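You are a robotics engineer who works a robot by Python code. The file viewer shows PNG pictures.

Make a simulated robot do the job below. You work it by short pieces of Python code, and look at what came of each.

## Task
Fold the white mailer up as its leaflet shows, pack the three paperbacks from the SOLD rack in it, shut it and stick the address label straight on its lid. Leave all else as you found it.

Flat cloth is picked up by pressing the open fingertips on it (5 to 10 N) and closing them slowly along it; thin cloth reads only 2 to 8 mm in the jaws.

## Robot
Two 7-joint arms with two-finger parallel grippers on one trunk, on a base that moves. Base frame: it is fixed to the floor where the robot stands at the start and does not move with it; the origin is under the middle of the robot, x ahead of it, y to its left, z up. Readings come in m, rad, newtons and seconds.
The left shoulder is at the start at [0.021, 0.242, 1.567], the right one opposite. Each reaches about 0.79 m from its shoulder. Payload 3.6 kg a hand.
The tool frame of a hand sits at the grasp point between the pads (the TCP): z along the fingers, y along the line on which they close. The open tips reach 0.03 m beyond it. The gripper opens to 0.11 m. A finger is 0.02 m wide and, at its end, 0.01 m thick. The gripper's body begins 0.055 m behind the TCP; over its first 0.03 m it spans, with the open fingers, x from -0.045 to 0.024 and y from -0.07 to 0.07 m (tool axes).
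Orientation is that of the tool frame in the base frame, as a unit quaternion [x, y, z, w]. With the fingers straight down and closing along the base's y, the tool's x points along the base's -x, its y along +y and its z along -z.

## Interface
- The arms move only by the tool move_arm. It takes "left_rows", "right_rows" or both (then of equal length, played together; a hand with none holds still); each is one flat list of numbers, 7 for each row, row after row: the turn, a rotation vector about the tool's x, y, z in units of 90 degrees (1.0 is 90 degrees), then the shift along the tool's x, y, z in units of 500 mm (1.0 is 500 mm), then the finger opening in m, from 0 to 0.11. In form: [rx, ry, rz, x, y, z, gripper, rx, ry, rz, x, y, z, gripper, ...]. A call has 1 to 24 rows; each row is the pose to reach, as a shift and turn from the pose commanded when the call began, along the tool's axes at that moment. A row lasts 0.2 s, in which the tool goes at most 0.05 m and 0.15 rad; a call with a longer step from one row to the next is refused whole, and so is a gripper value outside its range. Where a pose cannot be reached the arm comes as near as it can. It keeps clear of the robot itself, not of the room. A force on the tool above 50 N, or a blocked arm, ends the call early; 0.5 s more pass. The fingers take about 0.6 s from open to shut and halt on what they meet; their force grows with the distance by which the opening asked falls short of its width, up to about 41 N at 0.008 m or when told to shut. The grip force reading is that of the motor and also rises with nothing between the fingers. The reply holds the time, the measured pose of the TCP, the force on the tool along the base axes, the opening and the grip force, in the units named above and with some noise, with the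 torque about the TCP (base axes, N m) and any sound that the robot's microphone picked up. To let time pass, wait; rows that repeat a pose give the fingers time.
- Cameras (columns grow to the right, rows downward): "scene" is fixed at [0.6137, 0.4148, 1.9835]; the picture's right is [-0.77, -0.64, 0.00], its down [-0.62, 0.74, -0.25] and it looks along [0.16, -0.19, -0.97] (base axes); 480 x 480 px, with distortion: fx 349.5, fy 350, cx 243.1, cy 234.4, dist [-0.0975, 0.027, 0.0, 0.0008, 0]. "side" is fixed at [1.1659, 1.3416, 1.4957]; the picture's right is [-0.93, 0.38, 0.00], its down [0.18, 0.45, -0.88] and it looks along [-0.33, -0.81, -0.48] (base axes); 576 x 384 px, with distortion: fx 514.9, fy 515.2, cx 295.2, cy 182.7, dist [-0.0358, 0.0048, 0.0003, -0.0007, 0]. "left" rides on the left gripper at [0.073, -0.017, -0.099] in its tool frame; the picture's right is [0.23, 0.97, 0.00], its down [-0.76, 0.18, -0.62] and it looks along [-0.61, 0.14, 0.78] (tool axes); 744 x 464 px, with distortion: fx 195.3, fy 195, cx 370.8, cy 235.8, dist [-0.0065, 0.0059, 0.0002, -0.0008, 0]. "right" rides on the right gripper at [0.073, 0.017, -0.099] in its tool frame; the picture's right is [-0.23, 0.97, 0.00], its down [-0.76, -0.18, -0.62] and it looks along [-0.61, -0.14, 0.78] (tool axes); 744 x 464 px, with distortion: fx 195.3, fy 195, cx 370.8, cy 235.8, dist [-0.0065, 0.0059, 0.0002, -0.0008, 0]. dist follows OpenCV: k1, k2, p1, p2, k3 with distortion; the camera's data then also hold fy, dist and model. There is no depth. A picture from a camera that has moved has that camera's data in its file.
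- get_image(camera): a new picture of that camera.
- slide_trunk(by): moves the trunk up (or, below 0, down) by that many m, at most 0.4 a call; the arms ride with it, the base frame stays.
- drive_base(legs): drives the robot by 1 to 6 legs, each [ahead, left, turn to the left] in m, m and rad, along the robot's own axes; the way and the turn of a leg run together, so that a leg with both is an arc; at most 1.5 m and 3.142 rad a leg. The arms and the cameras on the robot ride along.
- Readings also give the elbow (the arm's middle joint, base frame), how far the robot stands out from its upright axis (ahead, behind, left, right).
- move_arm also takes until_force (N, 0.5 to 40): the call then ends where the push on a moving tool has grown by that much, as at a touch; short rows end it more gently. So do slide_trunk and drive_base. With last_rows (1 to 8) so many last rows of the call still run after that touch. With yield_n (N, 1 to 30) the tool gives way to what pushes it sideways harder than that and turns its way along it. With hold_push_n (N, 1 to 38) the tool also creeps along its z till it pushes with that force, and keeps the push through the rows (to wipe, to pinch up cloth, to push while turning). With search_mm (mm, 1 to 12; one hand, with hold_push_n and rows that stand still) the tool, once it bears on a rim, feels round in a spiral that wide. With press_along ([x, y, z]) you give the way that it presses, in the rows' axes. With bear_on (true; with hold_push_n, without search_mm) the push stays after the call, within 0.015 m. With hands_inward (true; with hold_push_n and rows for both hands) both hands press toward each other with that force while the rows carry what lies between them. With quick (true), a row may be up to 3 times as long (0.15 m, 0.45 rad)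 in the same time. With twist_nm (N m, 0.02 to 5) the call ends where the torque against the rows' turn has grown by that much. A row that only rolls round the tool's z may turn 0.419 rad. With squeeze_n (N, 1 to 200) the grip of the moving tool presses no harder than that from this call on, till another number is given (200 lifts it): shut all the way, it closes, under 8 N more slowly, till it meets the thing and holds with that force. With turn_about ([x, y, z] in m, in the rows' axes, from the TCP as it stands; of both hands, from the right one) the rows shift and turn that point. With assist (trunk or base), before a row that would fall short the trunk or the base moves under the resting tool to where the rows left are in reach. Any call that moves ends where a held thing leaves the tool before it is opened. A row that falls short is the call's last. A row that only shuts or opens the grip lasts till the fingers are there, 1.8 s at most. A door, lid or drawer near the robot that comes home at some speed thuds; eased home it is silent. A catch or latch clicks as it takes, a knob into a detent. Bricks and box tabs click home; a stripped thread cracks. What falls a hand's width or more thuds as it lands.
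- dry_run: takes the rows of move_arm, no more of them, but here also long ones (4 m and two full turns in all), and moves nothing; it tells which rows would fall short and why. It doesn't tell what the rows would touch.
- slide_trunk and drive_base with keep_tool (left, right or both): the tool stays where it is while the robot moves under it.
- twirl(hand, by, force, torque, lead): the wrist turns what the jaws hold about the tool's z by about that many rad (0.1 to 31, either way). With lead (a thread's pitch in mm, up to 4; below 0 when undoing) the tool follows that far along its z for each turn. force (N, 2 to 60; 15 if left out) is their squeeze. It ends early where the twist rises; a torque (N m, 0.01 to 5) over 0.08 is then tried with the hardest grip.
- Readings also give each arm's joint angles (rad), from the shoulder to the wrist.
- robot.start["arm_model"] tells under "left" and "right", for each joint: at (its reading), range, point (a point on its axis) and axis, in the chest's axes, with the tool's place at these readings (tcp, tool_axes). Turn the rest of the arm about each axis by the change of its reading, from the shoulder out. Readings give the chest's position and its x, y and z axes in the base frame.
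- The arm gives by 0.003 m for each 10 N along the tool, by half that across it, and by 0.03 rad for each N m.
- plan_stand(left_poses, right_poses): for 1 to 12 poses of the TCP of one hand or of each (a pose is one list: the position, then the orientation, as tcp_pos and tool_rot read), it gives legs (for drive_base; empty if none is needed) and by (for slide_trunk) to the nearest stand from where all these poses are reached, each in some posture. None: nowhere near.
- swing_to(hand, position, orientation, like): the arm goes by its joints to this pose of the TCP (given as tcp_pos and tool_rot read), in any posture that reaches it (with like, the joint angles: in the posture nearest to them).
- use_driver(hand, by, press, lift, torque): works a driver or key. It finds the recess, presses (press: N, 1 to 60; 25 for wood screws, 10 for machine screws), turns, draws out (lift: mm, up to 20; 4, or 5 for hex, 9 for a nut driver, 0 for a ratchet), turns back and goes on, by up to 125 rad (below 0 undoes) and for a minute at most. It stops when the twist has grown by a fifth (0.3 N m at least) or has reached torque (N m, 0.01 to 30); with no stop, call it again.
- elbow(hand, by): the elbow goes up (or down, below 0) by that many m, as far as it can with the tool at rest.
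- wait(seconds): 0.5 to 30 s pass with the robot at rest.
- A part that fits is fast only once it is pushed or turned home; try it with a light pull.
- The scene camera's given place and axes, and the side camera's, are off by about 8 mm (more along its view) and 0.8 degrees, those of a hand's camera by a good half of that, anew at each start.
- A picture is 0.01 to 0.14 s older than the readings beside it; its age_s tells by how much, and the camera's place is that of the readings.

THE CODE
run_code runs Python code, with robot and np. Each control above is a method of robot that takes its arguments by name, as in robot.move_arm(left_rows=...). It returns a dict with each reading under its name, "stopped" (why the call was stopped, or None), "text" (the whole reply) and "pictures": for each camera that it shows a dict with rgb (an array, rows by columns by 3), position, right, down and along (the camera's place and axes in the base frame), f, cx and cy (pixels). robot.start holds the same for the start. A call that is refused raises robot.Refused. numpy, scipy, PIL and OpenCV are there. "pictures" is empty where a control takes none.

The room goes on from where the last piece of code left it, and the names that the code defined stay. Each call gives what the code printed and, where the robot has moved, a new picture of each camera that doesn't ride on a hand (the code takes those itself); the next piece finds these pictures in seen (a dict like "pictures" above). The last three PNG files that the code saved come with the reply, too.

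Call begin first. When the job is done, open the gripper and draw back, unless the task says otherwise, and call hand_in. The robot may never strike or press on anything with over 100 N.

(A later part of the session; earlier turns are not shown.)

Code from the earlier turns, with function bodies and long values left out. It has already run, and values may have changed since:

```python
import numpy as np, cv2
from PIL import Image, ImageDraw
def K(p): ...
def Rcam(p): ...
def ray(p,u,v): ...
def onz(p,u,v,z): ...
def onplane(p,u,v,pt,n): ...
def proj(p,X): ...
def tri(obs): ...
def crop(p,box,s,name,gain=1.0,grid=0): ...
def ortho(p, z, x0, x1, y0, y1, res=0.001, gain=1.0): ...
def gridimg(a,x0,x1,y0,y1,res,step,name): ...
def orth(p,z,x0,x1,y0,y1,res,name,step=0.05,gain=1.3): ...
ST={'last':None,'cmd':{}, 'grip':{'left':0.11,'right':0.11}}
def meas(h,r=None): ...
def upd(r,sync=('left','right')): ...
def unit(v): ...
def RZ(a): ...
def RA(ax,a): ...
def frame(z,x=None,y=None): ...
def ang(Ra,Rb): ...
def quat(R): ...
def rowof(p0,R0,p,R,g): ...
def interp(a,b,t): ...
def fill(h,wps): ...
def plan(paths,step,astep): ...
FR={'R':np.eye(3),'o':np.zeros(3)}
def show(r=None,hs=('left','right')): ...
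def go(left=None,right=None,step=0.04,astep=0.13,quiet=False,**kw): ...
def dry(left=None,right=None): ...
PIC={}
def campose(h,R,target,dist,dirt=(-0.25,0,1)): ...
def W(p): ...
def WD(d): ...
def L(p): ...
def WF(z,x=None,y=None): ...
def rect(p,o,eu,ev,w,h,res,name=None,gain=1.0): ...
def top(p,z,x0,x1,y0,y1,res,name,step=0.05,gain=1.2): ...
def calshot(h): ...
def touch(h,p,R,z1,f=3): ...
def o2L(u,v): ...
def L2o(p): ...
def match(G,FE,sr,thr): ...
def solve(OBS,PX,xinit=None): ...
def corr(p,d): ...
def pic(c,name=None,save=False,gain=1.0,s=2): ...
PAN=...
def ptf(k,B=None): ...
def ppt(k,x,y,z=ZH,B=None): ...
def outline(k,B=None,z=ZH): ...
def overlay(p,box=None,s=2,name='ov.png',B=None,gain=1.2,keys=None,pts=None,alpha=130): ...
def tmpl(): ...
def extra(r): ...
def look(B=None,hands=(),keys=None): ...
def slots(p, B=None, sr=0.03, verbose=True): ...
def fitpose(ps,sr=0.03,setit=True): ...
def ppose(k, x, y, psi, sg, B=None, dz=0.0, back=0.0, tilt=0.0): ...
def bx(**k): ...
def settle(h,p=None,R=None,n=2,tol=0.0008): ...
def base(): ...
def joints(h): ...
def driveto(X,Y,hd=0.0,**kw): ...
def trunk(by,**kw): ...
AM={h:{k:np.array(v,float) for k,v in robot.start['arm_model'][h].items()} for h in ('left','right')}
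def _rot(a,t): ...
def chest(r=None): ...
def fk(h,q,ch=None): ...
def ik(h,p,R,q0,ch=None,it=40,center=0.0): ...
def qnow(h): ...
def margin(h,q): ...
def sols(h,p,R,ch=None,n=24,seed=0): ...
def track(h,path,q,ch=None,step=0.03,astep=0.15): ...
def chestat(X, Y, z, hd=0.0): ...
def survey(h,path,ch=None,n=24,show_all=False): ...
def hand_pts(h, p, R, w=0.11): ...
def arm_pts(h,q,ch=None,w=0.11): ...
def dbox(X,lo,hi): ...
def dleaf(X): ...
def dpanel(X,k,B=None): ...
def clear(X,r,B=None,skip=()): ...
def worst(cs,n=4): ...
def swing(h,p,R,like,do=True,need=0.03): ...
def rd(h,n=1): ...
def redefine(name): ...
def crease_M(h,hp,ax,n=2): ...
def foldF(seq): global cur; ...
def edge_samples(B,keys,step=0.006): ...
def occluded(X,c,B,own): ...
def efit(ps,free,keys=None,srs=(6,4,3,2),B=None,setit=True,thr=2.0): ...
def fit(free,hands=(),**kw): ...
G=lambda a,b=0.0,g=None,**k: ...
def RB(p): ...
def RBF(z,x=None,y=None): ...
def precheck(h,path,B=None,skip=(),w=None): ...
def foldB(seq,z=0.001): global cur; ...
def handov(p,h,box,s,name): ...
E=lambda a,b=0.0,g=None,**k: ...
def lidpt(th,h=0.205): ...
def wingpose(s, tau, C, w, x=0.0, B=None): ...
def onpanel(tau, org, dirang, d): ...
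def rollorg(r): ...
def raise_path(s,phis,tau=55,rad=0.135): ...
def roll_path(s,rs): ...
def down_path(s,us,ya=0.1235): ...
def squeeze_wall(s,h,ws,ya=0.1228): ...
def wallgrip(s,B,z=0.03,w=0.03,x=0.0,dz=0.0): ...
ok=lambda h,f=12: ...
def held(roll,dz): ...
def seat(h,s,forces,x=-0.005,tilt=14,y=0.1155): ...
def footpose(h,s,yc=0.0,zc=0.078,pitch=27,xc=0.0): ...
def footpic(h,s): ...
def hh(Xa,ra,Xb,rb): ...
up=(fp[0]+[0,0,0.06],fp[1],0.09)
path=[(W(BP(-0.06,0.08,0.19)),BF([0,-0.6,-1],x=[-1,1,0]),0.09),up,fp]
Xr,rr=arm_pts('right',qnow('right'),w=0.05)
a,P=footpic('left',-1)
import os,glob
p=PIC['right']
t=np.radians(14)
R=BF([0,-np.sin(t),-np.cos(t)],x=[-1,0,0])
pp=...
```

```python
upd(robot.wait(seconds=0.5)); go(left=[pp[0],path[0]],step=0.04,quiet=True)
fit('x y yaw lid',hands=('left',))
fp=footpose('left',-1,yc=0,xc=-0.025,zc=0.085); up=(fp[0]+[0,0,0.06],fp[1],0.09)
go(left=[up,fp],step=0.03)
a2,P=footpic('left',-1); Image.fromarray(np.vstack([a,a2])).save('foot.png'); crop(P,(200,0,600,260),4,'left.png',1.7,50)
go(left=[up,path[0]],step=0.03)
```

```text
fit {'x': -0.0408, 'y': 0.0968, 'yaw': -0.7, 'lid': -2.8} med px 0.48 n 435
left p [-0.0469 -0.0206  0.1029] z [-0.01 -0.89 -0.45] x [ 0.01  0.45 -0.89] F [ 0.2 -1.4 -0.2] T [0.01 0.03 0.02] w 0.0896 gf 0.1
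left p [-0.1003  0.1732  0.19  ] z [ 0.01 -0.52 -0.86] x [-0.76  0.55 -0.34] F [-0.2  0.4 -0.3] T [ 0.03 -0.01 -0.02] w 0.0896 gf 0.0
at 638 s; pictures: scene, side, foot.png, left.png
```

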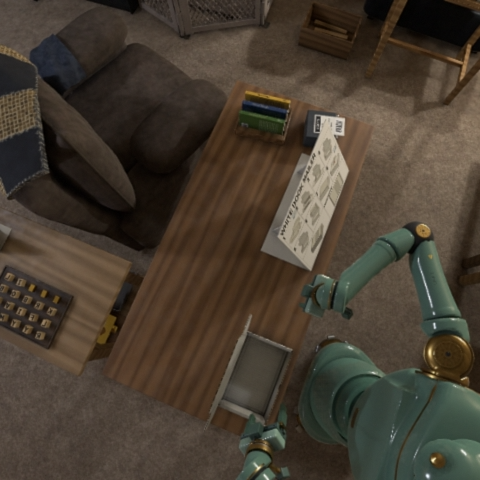

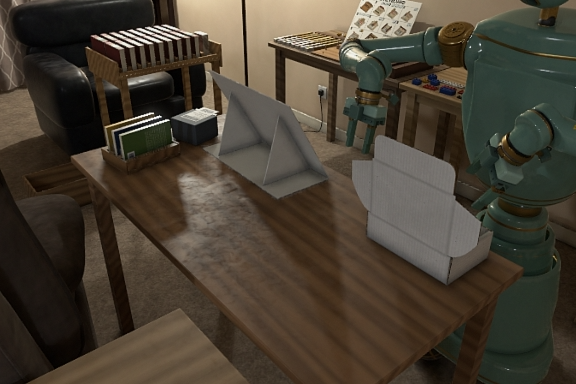

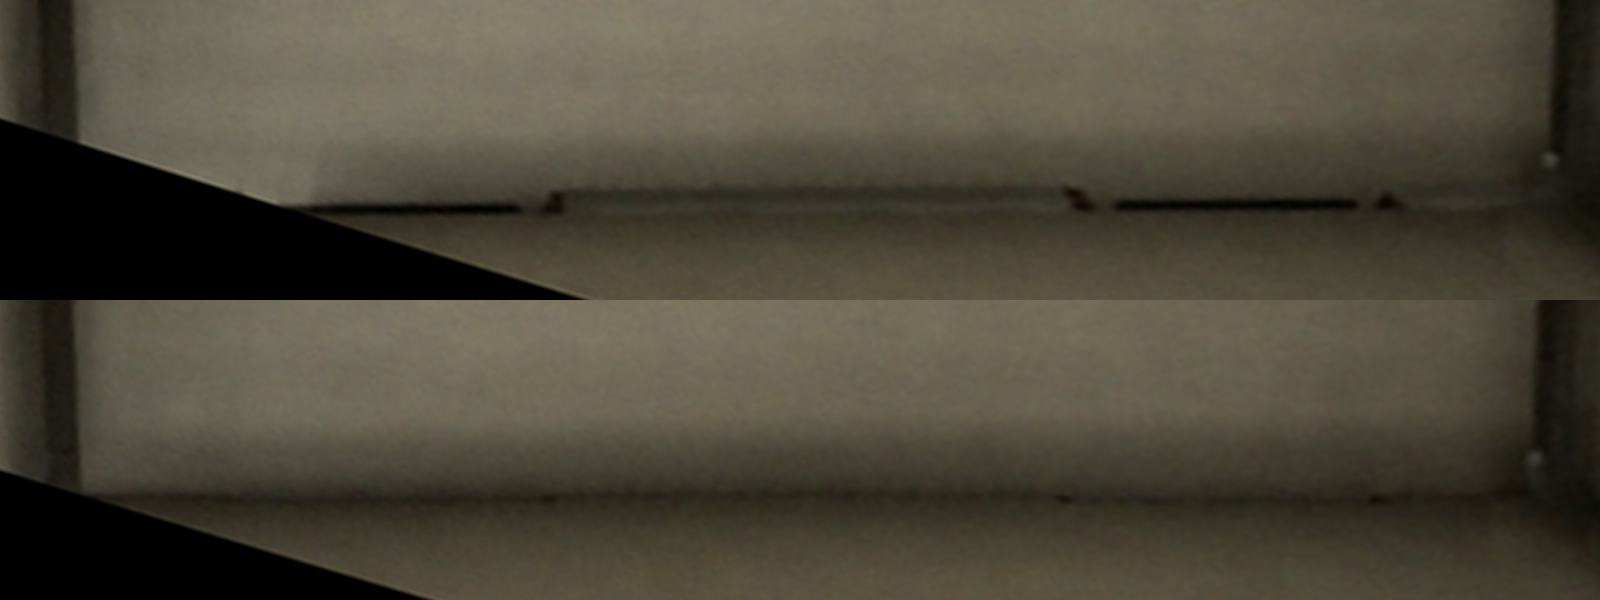

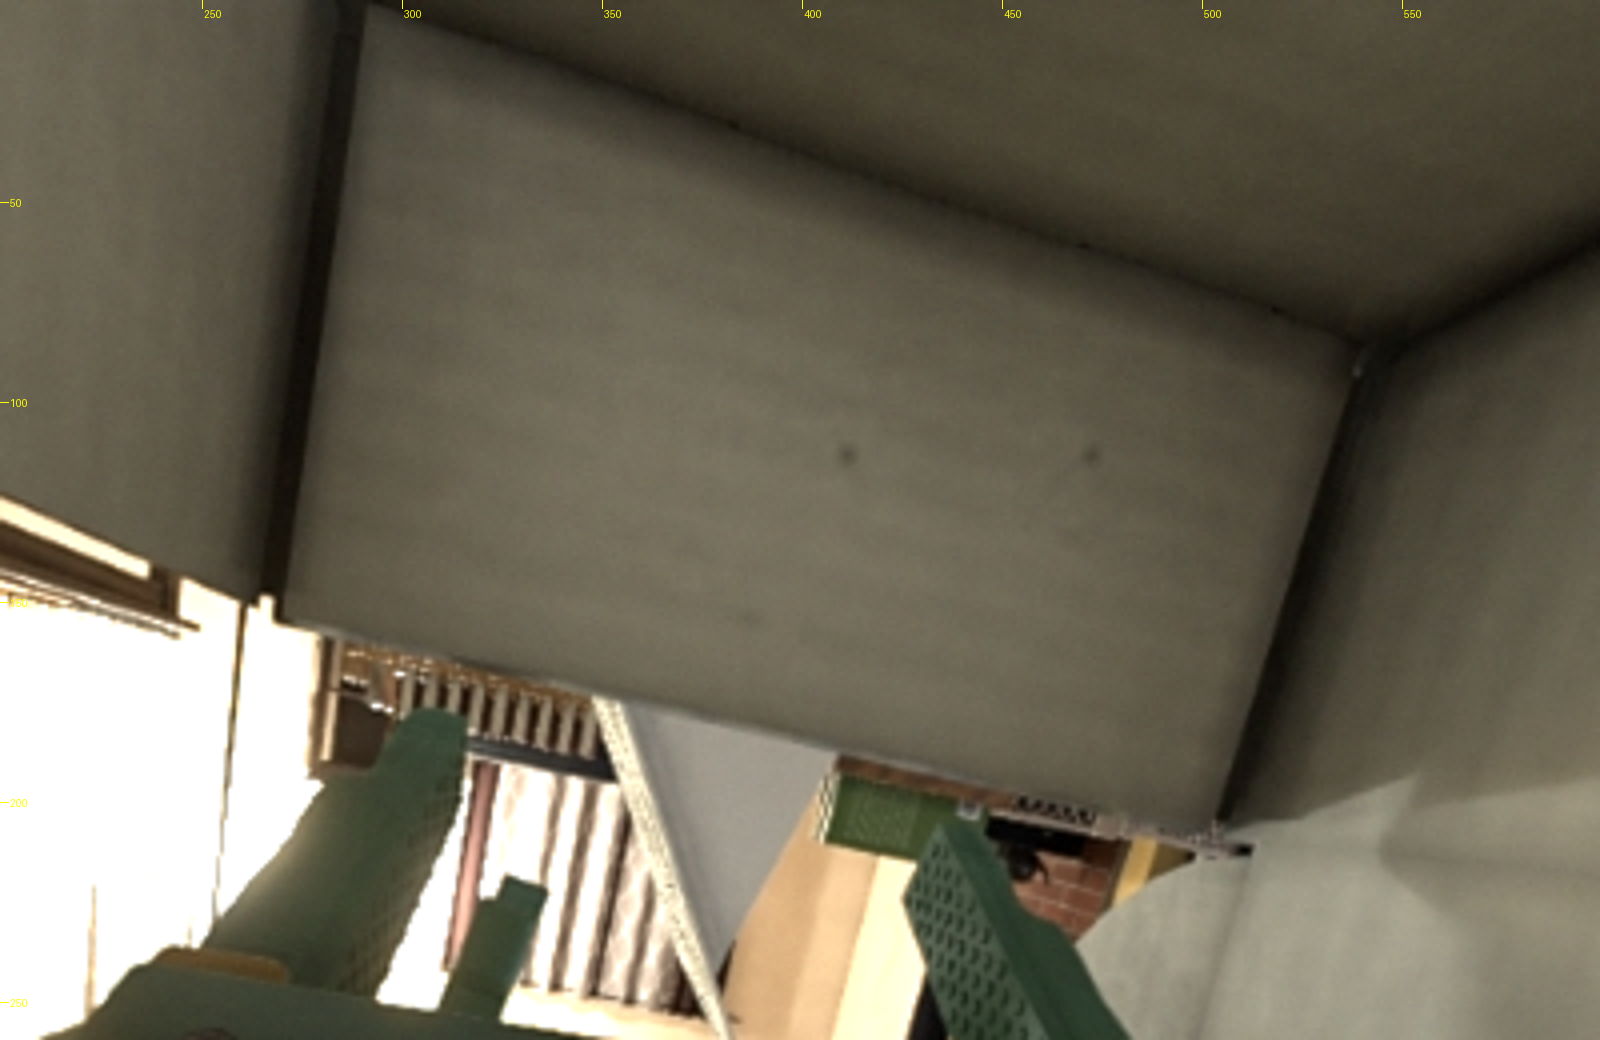

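```python
t=np.radians(10); R=BF([0,np.sin(t),-np.cos(t)],x=[-1,0,0])
pp=[(tipP(BP(-0.02,0.1,0.15),R),R,0.0),(tipP(BP(-0.005,0.1155,0.12),R),R,0.0),(tipP(BP(-0.005,0.1155,0.086),R),R,0.0)]
precheck('left',pp,skip=('SL','ML','IL','eFL','eBL'),arm=True); r=dry(left=pp)
if 'every row' in r['text']:
    go(left=pp[:1]); seat('left',1,(8,18,28),tilt=10)
```

```text
ik err 0.0 marg 0.37 qend [ 1.75  0.43 -1.8   1.76  2.05 -1.83  1.91]
  clear [('lid', 0.044), ('dL', 0.044), ('T', 0.047), ('F', 0.062)]
  arm [('T', 0.051), ('lid', 0.073), ('dL', 0.082), ('dR', 0.178)]
dry: every row is in reach
left p [-0.0593  0.1897  0.182 ] z [ 0.    0.18 -0.98] x [-1.  0.  0.] F [ 0.1 -0.   0.5] T [ 0.02 -0.02  0.01] w 0.0 gf 32.5
  >> stopped in row 7 (left hand): the force on the tool changed by as much as was asked; the commanded pose now lies on the row's line, as far along as the tool got
left p [-0.0441  0.2067  0.1058] z [ 0.    0.17 -0.99] x [-1.    0.02 -0.  ] F [0.1 0.2 0.1] T [-0.01  0.03  0.04] w 0.0 gf 31.8
left p [-0.0428  0.2058  0.104 ] z [ 0.    0.17 -0.99] x [-1.    0.02 -0.  ] F [-0.7  0.2  8.5] T [ 0.01  0.11 -0.02] w 0.0 gf 31.4
left p [-0.0438  0.2059  0.1039] z [ 0.    0.17 -0.98] x [-1.    0.02 -0.  ] F [-0.8  0.8 17.6] T [ 0.09  0.24 -0.01] w 0.0 gf 32.0
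left p [-0.0438  0.2058  0.1038] z [ 0.01  0.17 -0.98] x [-1.    0.02 -0.  ] F [-2.   2.2 27.4] T [ 0.2   0.32 -0.01] w 0.0 gf 31.8
  off left 0.0104 0.002
at 647 s; pictures: scene, side
```

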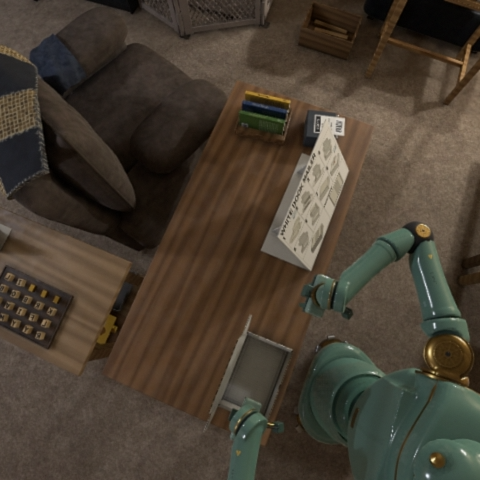

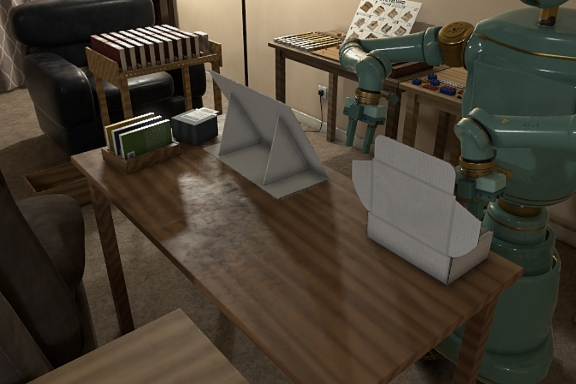

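```python
upd(robot.wait(seconds=0.5))
s=pic('scene'); d=pic('side')
top(s,-0.7602,-1.3,0.9,-2.2,0.6,0.002,'floor.png',step=0.2,gain=1.5)
crop(s,(225,75,355,155),10,'c1.png',1.3,10); crop(d,(90,95,230,185),10,'c2.png',1.4,10)
```

```text
at 647 s; pictures: scene, side, floor.png, c1.png, c2.png
```

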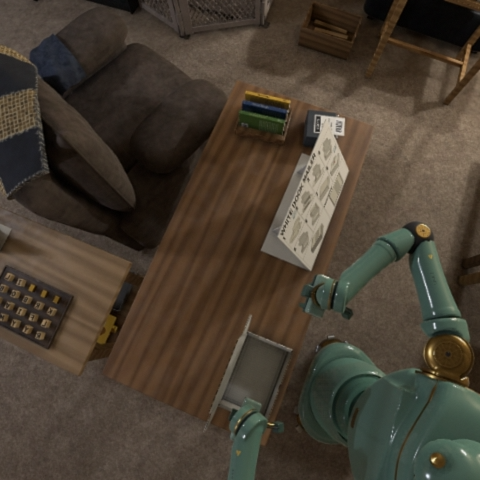

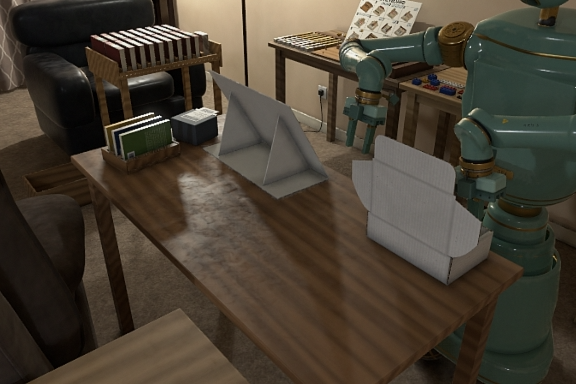

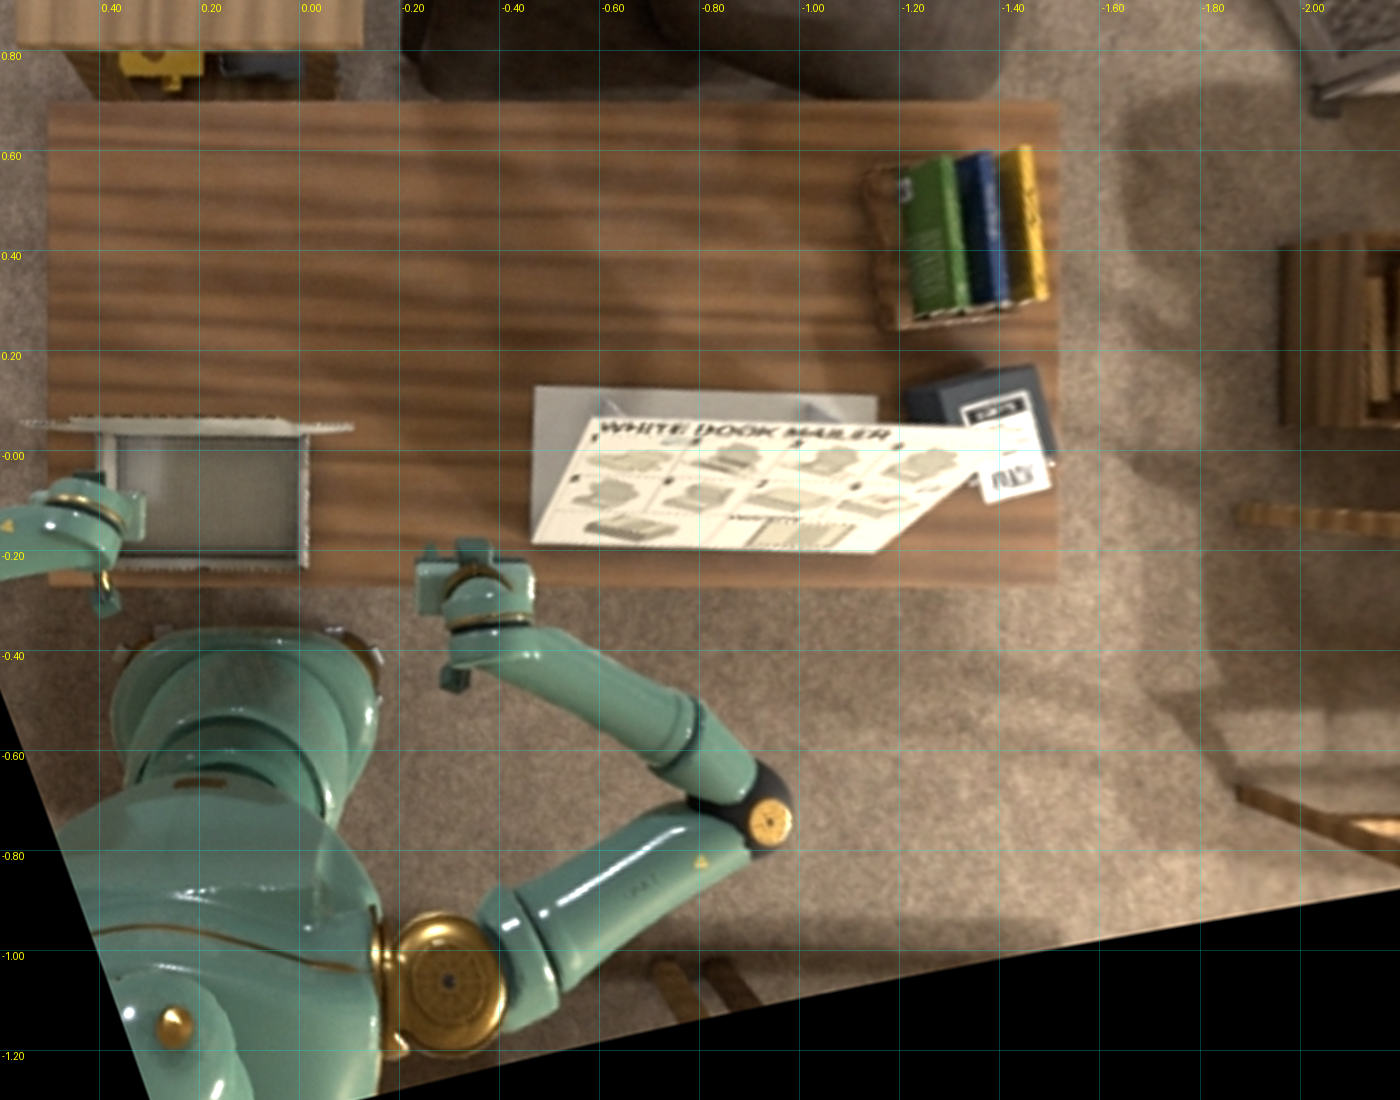

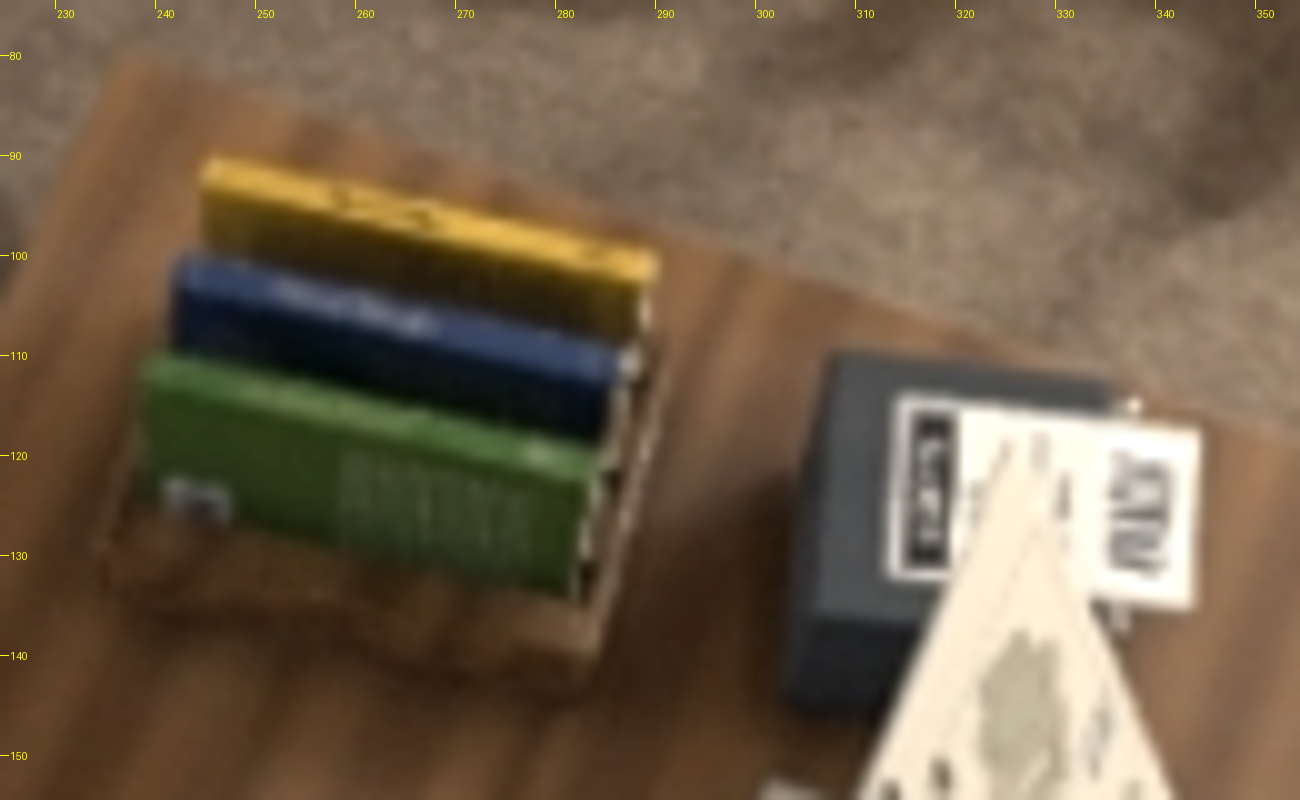

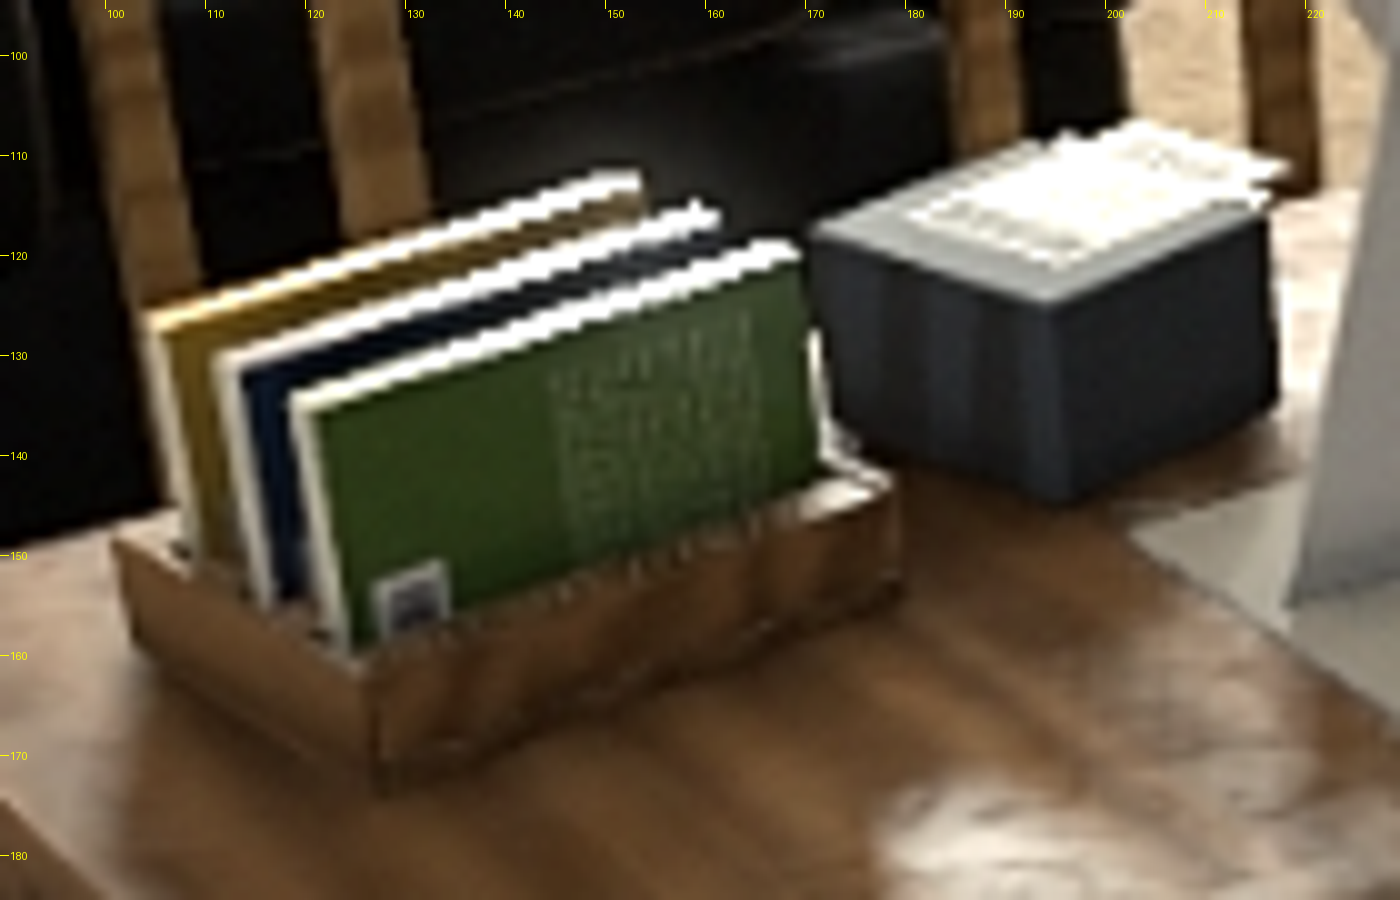

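```python
obs={'g far':((239.2,111.2),(120.1,134.4)),'g near':((284.0,121.3),(168.0,119.3)),'b far':((242.3,101.4),(112.3,130.5)),'b near':((287.3,110.8),(160.0,115.5)),'y far':((245.0,91.6),(104.8,126.5)),'y near':((289.8,101.0),(152.0,112.3)),
'rack FL near':((283.8,139.0),(178.5,143.0)),'rack far':((234.8,129.0),(126.0,161.5)),
'lab1':((314.3,114.0),(180.3,115.8)),'lab2':((313.3,132.0),(195.5,121.2)),'lab3':((344.3,117.3),(203.0,106.8)),'lab4':((343.8,135.3),(218.3,111.0)),'disp1':((308.0,109.8),(170.8,117.5)),'disp2':((305.8,135.5),(194.3,124.7))}
for k,(a_,b_) in obs.items():
    X,e=tri([(s,*a_),(d,*b_)]); print(k,L(X),e)
```

```text
g far [ 0.3467 -0.7421  0.1196] [0.0002, 0.0002]
g near [ 0.1783 -0.7618  0.1189] [0.0, 0.0]
b far [ 0.3522 -0.7865  0.119 ] [0.0005, 0.0005]
b near [ 0.1821 -0.8089  0.1184] [0.0002, 0.0002]
y far [ 0.3584 -0.8299  0.1199] [0.0003, 0.0003]
y near [ 0.188  -0.8537  0.1175] [0.0006, 0.0006]
rack FL near [ 0.1626 -0.7386  0.0397] [0.0001, 0.0001]
rack far [ 0.3541 -0.7091  0.0441] [0.0008, 0.0008]
lab1 [ 0.0856 -0.8602  0.0783] [0.0011, 0.0011]
lab2 [ 0.0662 -0.7876  0.0753] [0.0007, 0.0007]
lab3 [-0.0252 -0.8925  0.0753] [0.0002, 0.0002]
lab4 [-0.0446 -0.8174  0.0761] [0.0014, 0.0014]
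disp1 [ 0.115  -0.872   0.0753] [0.0001, 0.0001]
disp2 [ 0.0871 -0.7613  0.0767] [0.0002, 0.0002]
at 647 s; pictures: none, as the robot has not moved
```

```python
BK={'g':dict(c=np.array([0.2625,-0.752,0.119]),yaw=7.0),'b':dict(c=np.array([0.267,-0.798,0.119]),yaw=7.5),'y':dict(c=np.array([0.273,-0.842,0.119]),yaw=7.8)}
def bookpose(k,psi=22,depth=0.032,du=0.0,dz=0.0,w=0.045):
    b=BK[k]; Rb=RZ(b['yaw']); t=np.radians(psi); R=FR['R']@Rb@frame([np.sin(t),0,-np.cos(t)],x=[-1,0,0])
    tip=b['c']+Rb@[du+0.5*depth*np.tan(t),0,-depth+dz]; return (tipP(tip,R),R,w)
for Xb,Yb,zc in ((-0.47,-0.68,0.385),(-0.45,-0.68,0.385),(-0.45,-0.62,0.33)):
  ch=chestat(Xb,Yb,zc)
  for psi in (15,25):
    for k in 'gy':
        path=[bookpose(k,psi,dz=0.10),bookpose(k,psi)]
        q,e,P=ik('right',path[0][0],path[0][1],[0.6,0.2,-1.2,1.0,1.2,-1.2,1.7],ch,80,0.2); o=track('right',path,q,ch)
        print(Xb,Yb,zc,psi,k,'err',round(max(e,*[x[1] for x in o]),4),'marg',round(min(x[2] for x in o),2),o[-1][0].round(2),'elb',L(o[-1][4][3]).round(2),worst([clear(*arm_pts('right',x[0],ch,0.045)) for x in o],2))
print(AM['right']['range'])
```

```text
-0.47 -0.68 0.385 15 g err 0.0393 marg 0.03 [ 1.44 -0.14 -0.61  0.42  0.9  -1.6   0.74] elb [-0.09 -0.86  0.31] [('leaf', 0.012), ('table', 0.09)]
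-0.47 -0.68 0.385 15 y err 0.0268 marg 0.03 [ 1.59 -0.1  -0.53  0.06  0.88 -1.4   0.41] elb [-0.08 -0.88  0.36] [('table', 0.089), ('leaf', 0.092)]
-0.47 -0.68 0.385 25 g err 0.0001 marg 0.33 [ 1.48 -0.07 -1.09  0.47  1.22 -1.34  0.78] elb [-0.09 -0.87  0.31] [('leaf', 0.011), ('table', 0.084)]
-0.47 -0.68 0.385 25 y err 0.0 marg 0.54 [ 1.43  0.13 -1.02  0.61  1.26 -1.37  0.66] elb [-0.09 -0.94  0.3 ] [('table', 0.084), ('leaf', 0.09)]
-0.45 -0.68 0.385 15 g err 0.0071 marg 0.16 [ 1.54 -0.15 -1.04  0.29  1.33 -1.49  0.72] elb [-0.07 -0.85  0.33] [('leaf', 0.021), ('table', 0.086)]
-0.45 -0.68 0.385 15 y err 0.0003 marg 0.33 [ 1.52  0.03 -1.01  0.36  1.38 -1.52  0.59] elb [-0.06 -0.9   0.33] [('table', 0.086), ('leaf', 0.095)]
-0.45 -0.68 0.385 25 g err 0.0004 marg 0.45 [ 1.41  0.05 -1.1   0.77  1.22 -1.47  0.96] elb [-0.07 -0.91  0.29] [('leaf', 0.011), ('table', 0.084)]
-0.45 -0.68 0.385 25 y err 0.0003 marg 0.63 [ 1.37  0.23 -1.02  0.85  1.26 -1.47  0.8 ] elb [-0.08 -0.97  0.28] [('table', 0.084), ('leaf', 0.09)]
-0.45 -0.62 0.33 15 g err 0.0002 marg 0.51 [ 1.53  0.14 -0.98  0.8   1.47 -1.84  0.98] elb [-0.05 -0.88  0.26] [('leaf', 0.025), ('table', 0.086)]
-0.45 -0.62 0.33 15 y err 0.0 marg 0.65 [ 1.52  0.28 -0.92  0.78  1.49 -1.82  0.79] elb [-0.06 -0.93  0.26] [('table', 0.086), ('leaf', 0.095)]
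-0.45 -0.62 0.33 25 g err 0.0 marg 0.63 [ 1.43  0.25 -0.97  1.09  1.32 -1.73  1.05] elb [-0.06 -0.92  0.23] [('leaf', 0.011), ('table', 0.084)]
-0.45 -0.62 0.33 25 y err 0.0001 marg 0.78 [ 1.41  0.4  -0.9   1.08  1.37 -1.69  0.85] elb [-0.07 -0.96  0.23] [('table', 0.084), ('leaf', 0.09)]
[[-1.1519  2.9671]
 [-0.4014  2.5656]
 [-2.5656  2.5656]
 [ 0.0349  2.5133]
 [-2.8623  2.8623]
 [-2.8623  2.8623]
 [-3.002   3.002 ]]
at 647 s; pictures: none, as the robot has not moved
```

```python
for k,(a_,b_) in {'leaf TR':((326.8,119.5),(210,71.3)),'leaf TL':((277.5,236),(290,107)),'leaf BL':((311,270),(328,178)),'foot L':((261.5,249.5),(278,198.5)),'foot R':((301.5,153.5),(203,148))}.items():
    X,e=tri([(s,*a_),(d,*b_)]); print(k,L(X),e)
def dleaf(X):
    n=np.array([-0.88,0,0.475]); d1=(X-np.array([-0.108,0,0]))@n
    n2=unit([0.265,0,0.06]); d2=(X-np.array([0.108,0,0]))@n2
    return np.maximum(np.maximum(dbox(X,[-0.115,-0.74,0],[0.108,-0.295,0.268]),d1),d2)
def dobox(X,c,yaw,h):
    return dbox((X-np.array(c))@RZ(yaw),-np.array(h),np.array(h))
OBS={'disp':([0.043,-0.832,0.038],15,[0.062,0.058,0.040]),'rack':([0.267,-0.797,0.021],7.5,[0.099,0.076,0.022])}
def clear(X,r,B=None,skip=()):
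    c={'table':(dbox(X,[-0.1515,-0.955,-0.04],[0.45,0.292,0])-r).min(),'leaf':(dleaf(X)-r).min()}
    for k in PAN:
        if k not in skip: c[k]=(dpanel(X,k,B)-r).min()
    for k,o in OBS.items():
        if k not in skip: c[k]=(dobox(X,*o)-r).min()
    return c
pl_=[(W([-0.12,0.28,0.25]),WF([0,0,-1],x=[-1,0.2,0]),0.05),(W([-0.27,0.42,0.28]),WF([0.15,0,-1],x=[-1,0.3,0]),0.05)]
pr_=[(W([-0.13,-0.17,0.30]),WF([0.4,0,-1],x=[-1,0,0]),0.045)]
precheck('left',pl_,arm=True); precheck('right',pr_,arm=True); dry(left=pl_); dry(right=pr_)
```

```text
leaf TR [ 0.0335 -0.729   0.2566] [0.0024, 0.0024]
leaf TL [ 0.0499 -0.3076  0.2616] [0.0015, 0.0015]
leaf BL [-0.1002 -0.3061  0.0007] [0.0007, 0.0007]
foot L [ 0.0899 -0.3108 -0.0013] [0.001, 0.001]
foot R [ 0.0809 -0.7262  0.002 ] [0.0004, 0.0004]
  ik err 0.081 marg 0.03 qend [ 2.05  1.65 -1.35  2.48  2.82 -2.29  1.44]
  clear [('ML', 0.046), ('IL', 0.047), ('eFL', 0.05), ('SL', 0.05)]
  arm [('T', 0.059), ('lid', 0.092), ('dL', 0.101), ('dR', 0.189)]
  ik err 0.0 marg 0.03 qend [ 1.65  1.19 -1.02  2.48  2.31 -2.2   2.01]
  clear [('leaf', 0.072), ('dR', 0.151), ('table', 0.155), ('SR', 0.157)]
  arm [('leaf', 0.144), ('dR', 0.205), ('T', 0.221), ('lid', 0.237)]
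dry: left hand would fall short: row 2 (row 2: joint 4 at its end (1 is at the shoulder); short by 0.108 m and 0.087 rad; the last pose is in reach with the trunk moved by -0.15 m; with assist the robot looks for a place from which the rows are in reach)
dry: every row is in reach
at 647 s; pictures: scene, side
```

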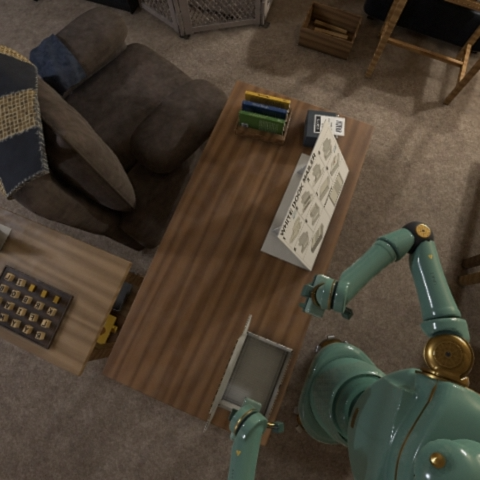

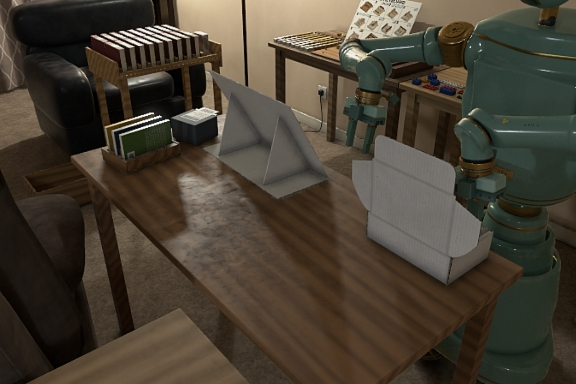

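```python
pl_=[(W([-0.08,0.30,0.22]),WF([0,0,-1],x=[-1,0.2,0]),0.05),(W([-0.13,0.55,0.16]),WF([0.1,0.1,-1],x=[-1,0.0,0]),0.05),(W([-0.34,0.56,0.0]),WF([0.1,0.1,-1],x=[-1,0.0,0]),0.05)]
precheck('left',pl_,arm=True); r=dry(left=pl_)
if 'every row' in r['text']:
    go(left=pl_); go(right=pr_); base(); print(ST['last']['stands out'])
```

```text
ik err 0.0 marg 0.15 qend [ 1.39  1.97 -2.21  2.33  0.91 -0.92  0.98]
  clear [('ML', 0.043), ('IL', 0.044), ('eFL', 0.046), ('SL', 0.046)]
  arm [('T', 0.059), ('lid', 0.092), ('dL', 0.101), ('dR', 0.189)]
dry: every row is in reach
left p [-0.3369  0.5621 -0.0016] z [ 0.1   0.1  -0.99] x [-1.    0.01 -0.1 ] F [-0.8 -0.3  1.1] T [-0.02 -0.02 -0.01] w 0.0497 gf 0.0
right p [-0.1294 -0.1666  0.3017] z [ 0.38 -0.   -0.93] x [-0.93 -0.   -0.38] F [-0.3  0.3  0.1] T [ 0.    0.01 -0.01] w 0.0454 gf 0.1
base L [-0.5203  0.0937] hd -0.1 chest [-0.4532  0.0943  0.3866] elb [-0.5405  0.6277  0.3904] [-0.2895 -0.4261  0.385 ]
[0.41, 0.32, 0.607, 0.587]
at 653 s; pictures: scene, side
```

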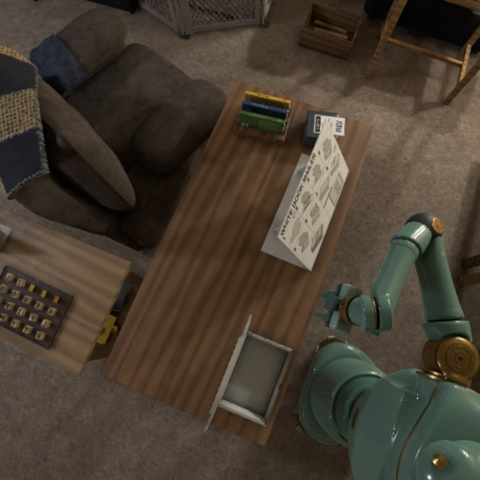

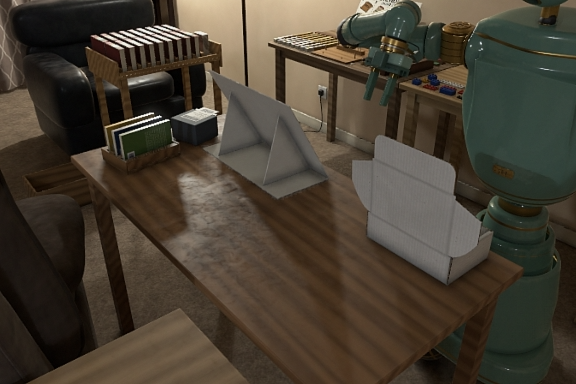

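```python
d=pic('side')
for nm,uv in (('badge',(503,172)),('chest low',(497,198)),('col',(494,230)),('col2',(470,330))):
    print(nm,L(onplane(d,*uv,W([0,0.094,0]),WD([0,1,0]))))
driveto(-0.52,-0.66,0)
p=pic('right',save=True,gain=1.2)
```

```text
badge [-0.3707  0.094   0.0937]
chest low [-0.3697  0.094   0.0122]
col [-0.3965  0.094  -0.1066]
col2 [-0.3928  0.094  -0.5023]
base L [-0.5167 -0.6479] hd 0.3 chest [-0.4506 -0.6455  0.3885] elb [-0.5427 -0.1117  0.3915] [-0.2881 -1.1655  0.3828]
at 657 s; pictures: scene, side, right.png
```

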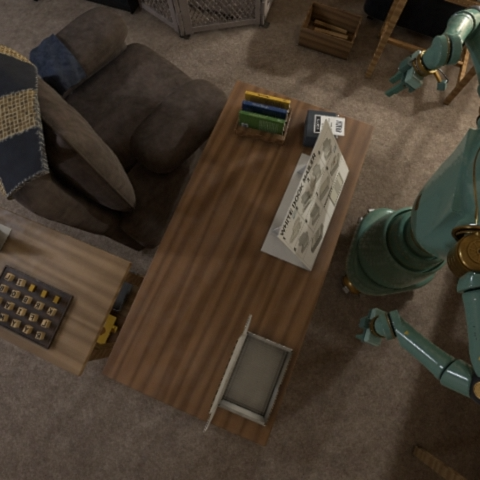

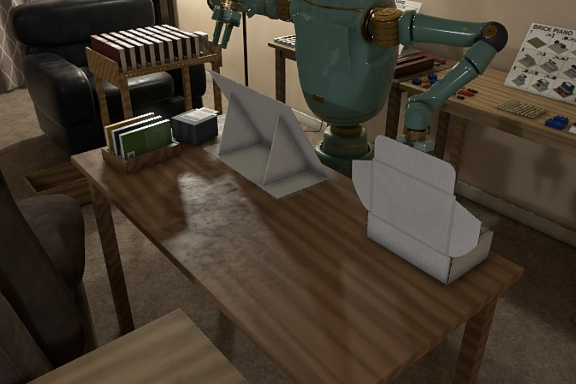

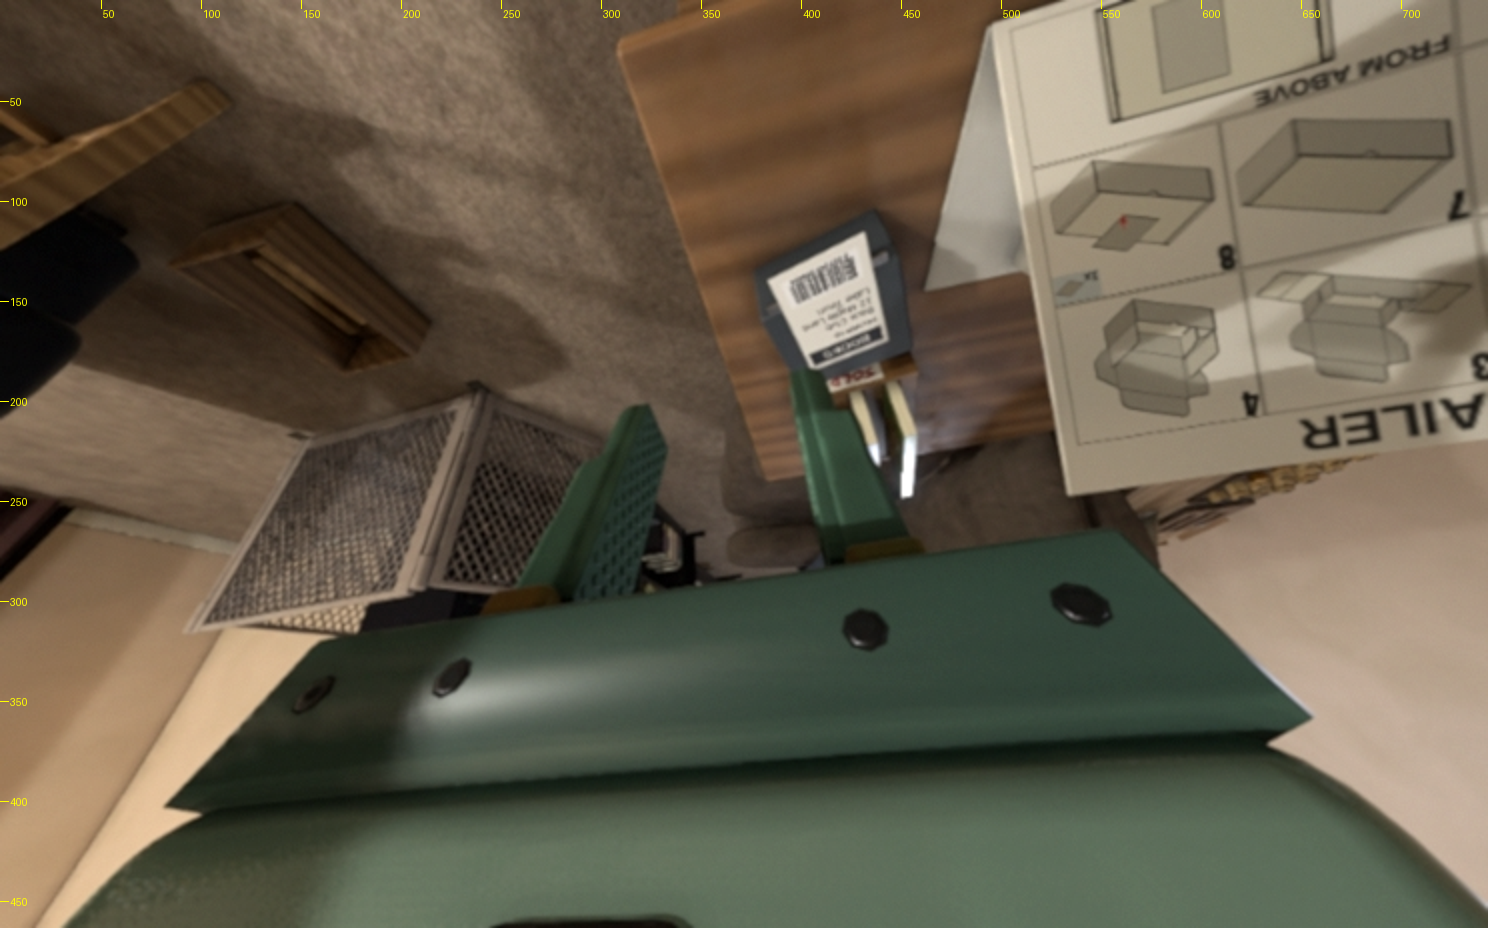

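```python
PL0=p
driveto(-0.43,-0.65,0)
v1=(W([0.03,-0.88,0.20]),WF([0.15,0,-1],x=[-1,-0.2,0]),0.10)
precheck('right',[v1],arm=True); dry(right=[v1])
go(right=[v1]); PL1=pic('right',save=True,gain=1.1); joints('right')
```

```text
base L [-0.4319 -0.6479] hd 0.3 chest [-0.3653 -0.6489  0.3879] elb [-0.4538 -0.1156  0.3906] [-0.2001 -1.1674  0.3831]
  ik err 0.0 marg 0.03 qend [ 1.42  0.93 -1.15  2.11  2.08 -2.15  1.65]
  clear [('leaf', 0.071), ('disp', 0.09), ('table', 0.168), ('rack', 0.188)]
  arm [('leaf', 0.137), ('disp', 0.251), ('table', 0.306), ('rack', 0.34)]
dry: every row is in reach
right p [ 0.0325 -0.8809  0.2001] z [ 0.15  0.   -0.99] x [-0.97 -0.2  -0.15] F [-0.4 -0.2  0.1] T [-0.01 -0.02 -0.03] w 0.1003 gf 0.0
right q [1.393, 0.922, -1.117, 2.107, 2.086, -2.173, 1.656] elb [-0.143  -1.1229  0.3213]
at 660 s; pictures: scene, side, right.png
```

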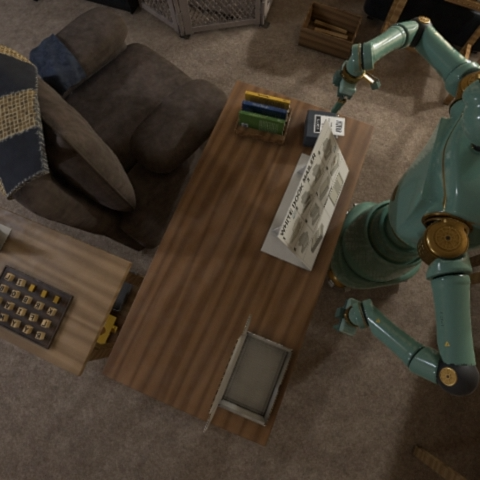

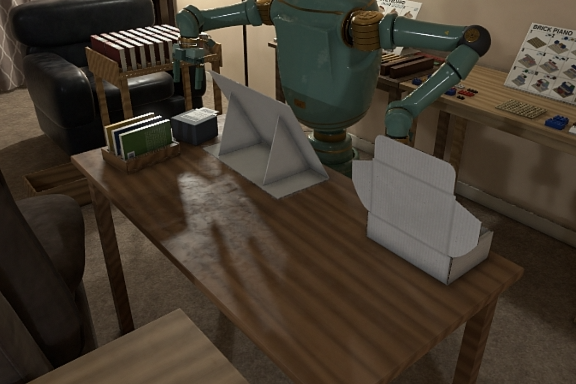

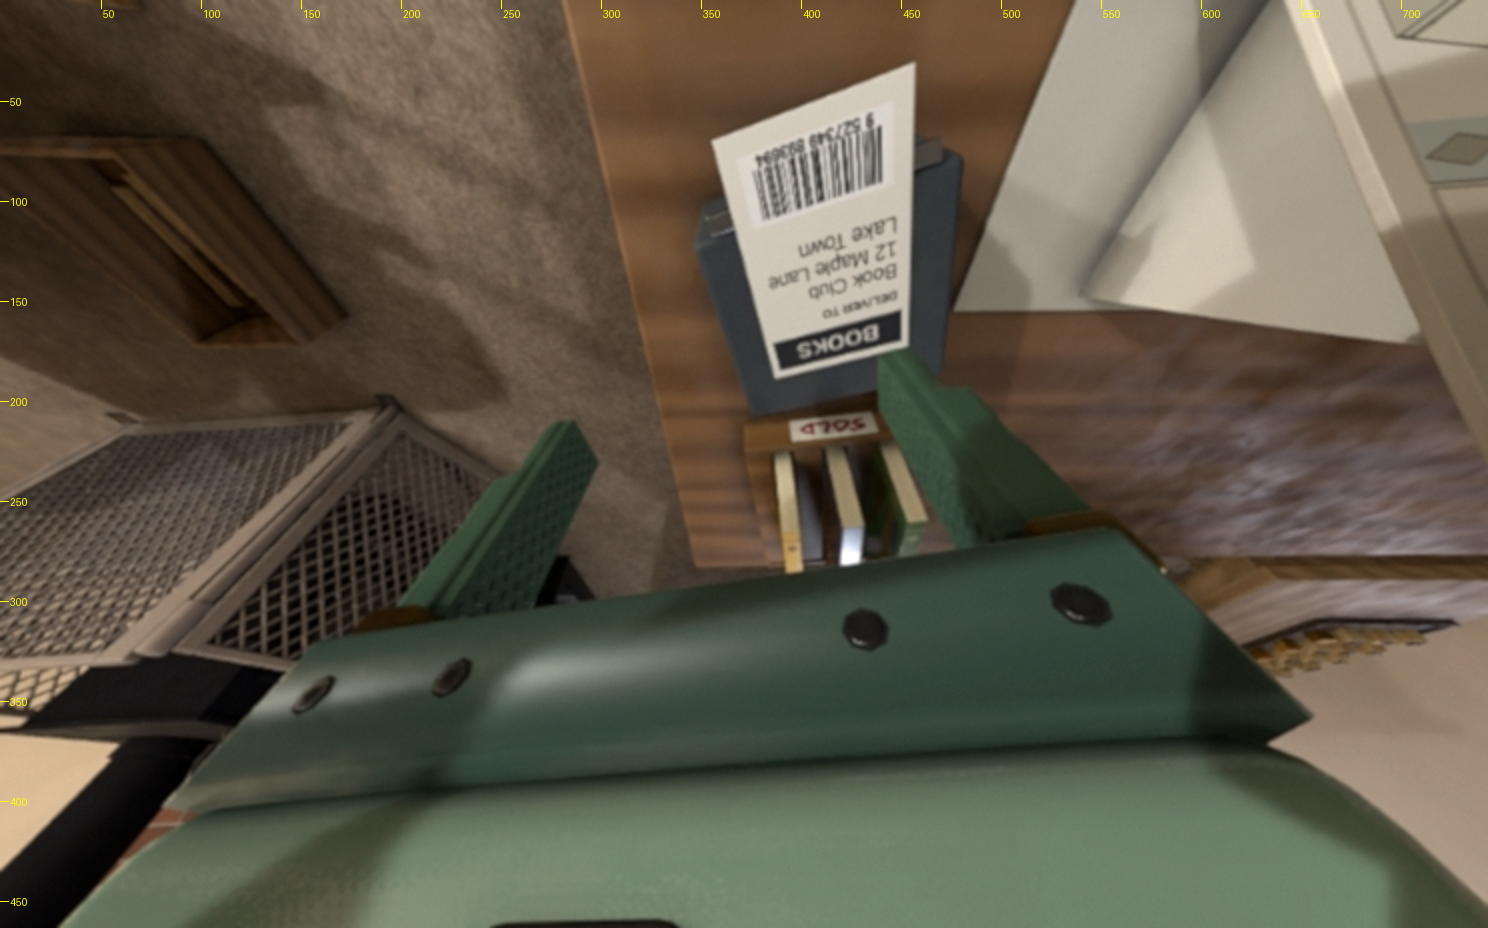

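```python
v2=bookpose('b',15,dz=0.10,w=0.10,du=-0.02); v3=bookpose('g',15,dz=0.075,w=0.05)
precheck('right',[v2,v3],arm=True); dry(right=[v2,v3])
go(right=[v2]); PB1=pic('right'); crop(PB1,(200,60,560,300),4,'c1.png',1.2,20)
go(right=[v3]); settle('right'); PB2=pic('right'); crop(PB2,(200,60,560,300),4,'c2.png',1.2,20); joints('right')
```

```text
ik err 0.0 marg 0.41 qend [ 1.55  0.14 -1.09  0.86  1.58 -1.86  1.09]
  clear [('leaf', 0.041), ('disp', 0.091), ('rack', 0.118), ('table', 0.161)]
  arm [('leaf', 0.069), ('disp', 0.202), ('rack', 0.273), ('table', 0.277)]
dry: every row is in reach
right p [ 0.2464 -0.8005  0.2155] z [ 0.25  0.04 -0.97] x [-0.96 -0.13 -0.25] F [-0.3  0.6  0.1] T [ 0.02 -0.01 -0.02] w 0.1003 gf 0.0
right p [ 0.2604 -0.7523  0.1884] z [ 0.26  0.03 -0.97] x [-0.96 -0.12 -0.26] F [ 0.7  0.8 -0.7] T [-0.02  0.01  0.01] w 0.0503 gf 0.1
right p [ 0.2584 -0.7513  0.1899] z [ 0.26  0.03 -0.97] x [-0.96 -0.12 -0.26] F [-0.2 -0.8  0.2] T [ 0.01 -0.    0.01] w 0.0503 gf 0.1
right q [1.518, 0.12, -1.012, 0.866, 1.522, -1.901, 1.094] elb [-0.0366 -0.9033  0.3246]
at 665 s; pictures: scene, side, c1.png, c2.png
```

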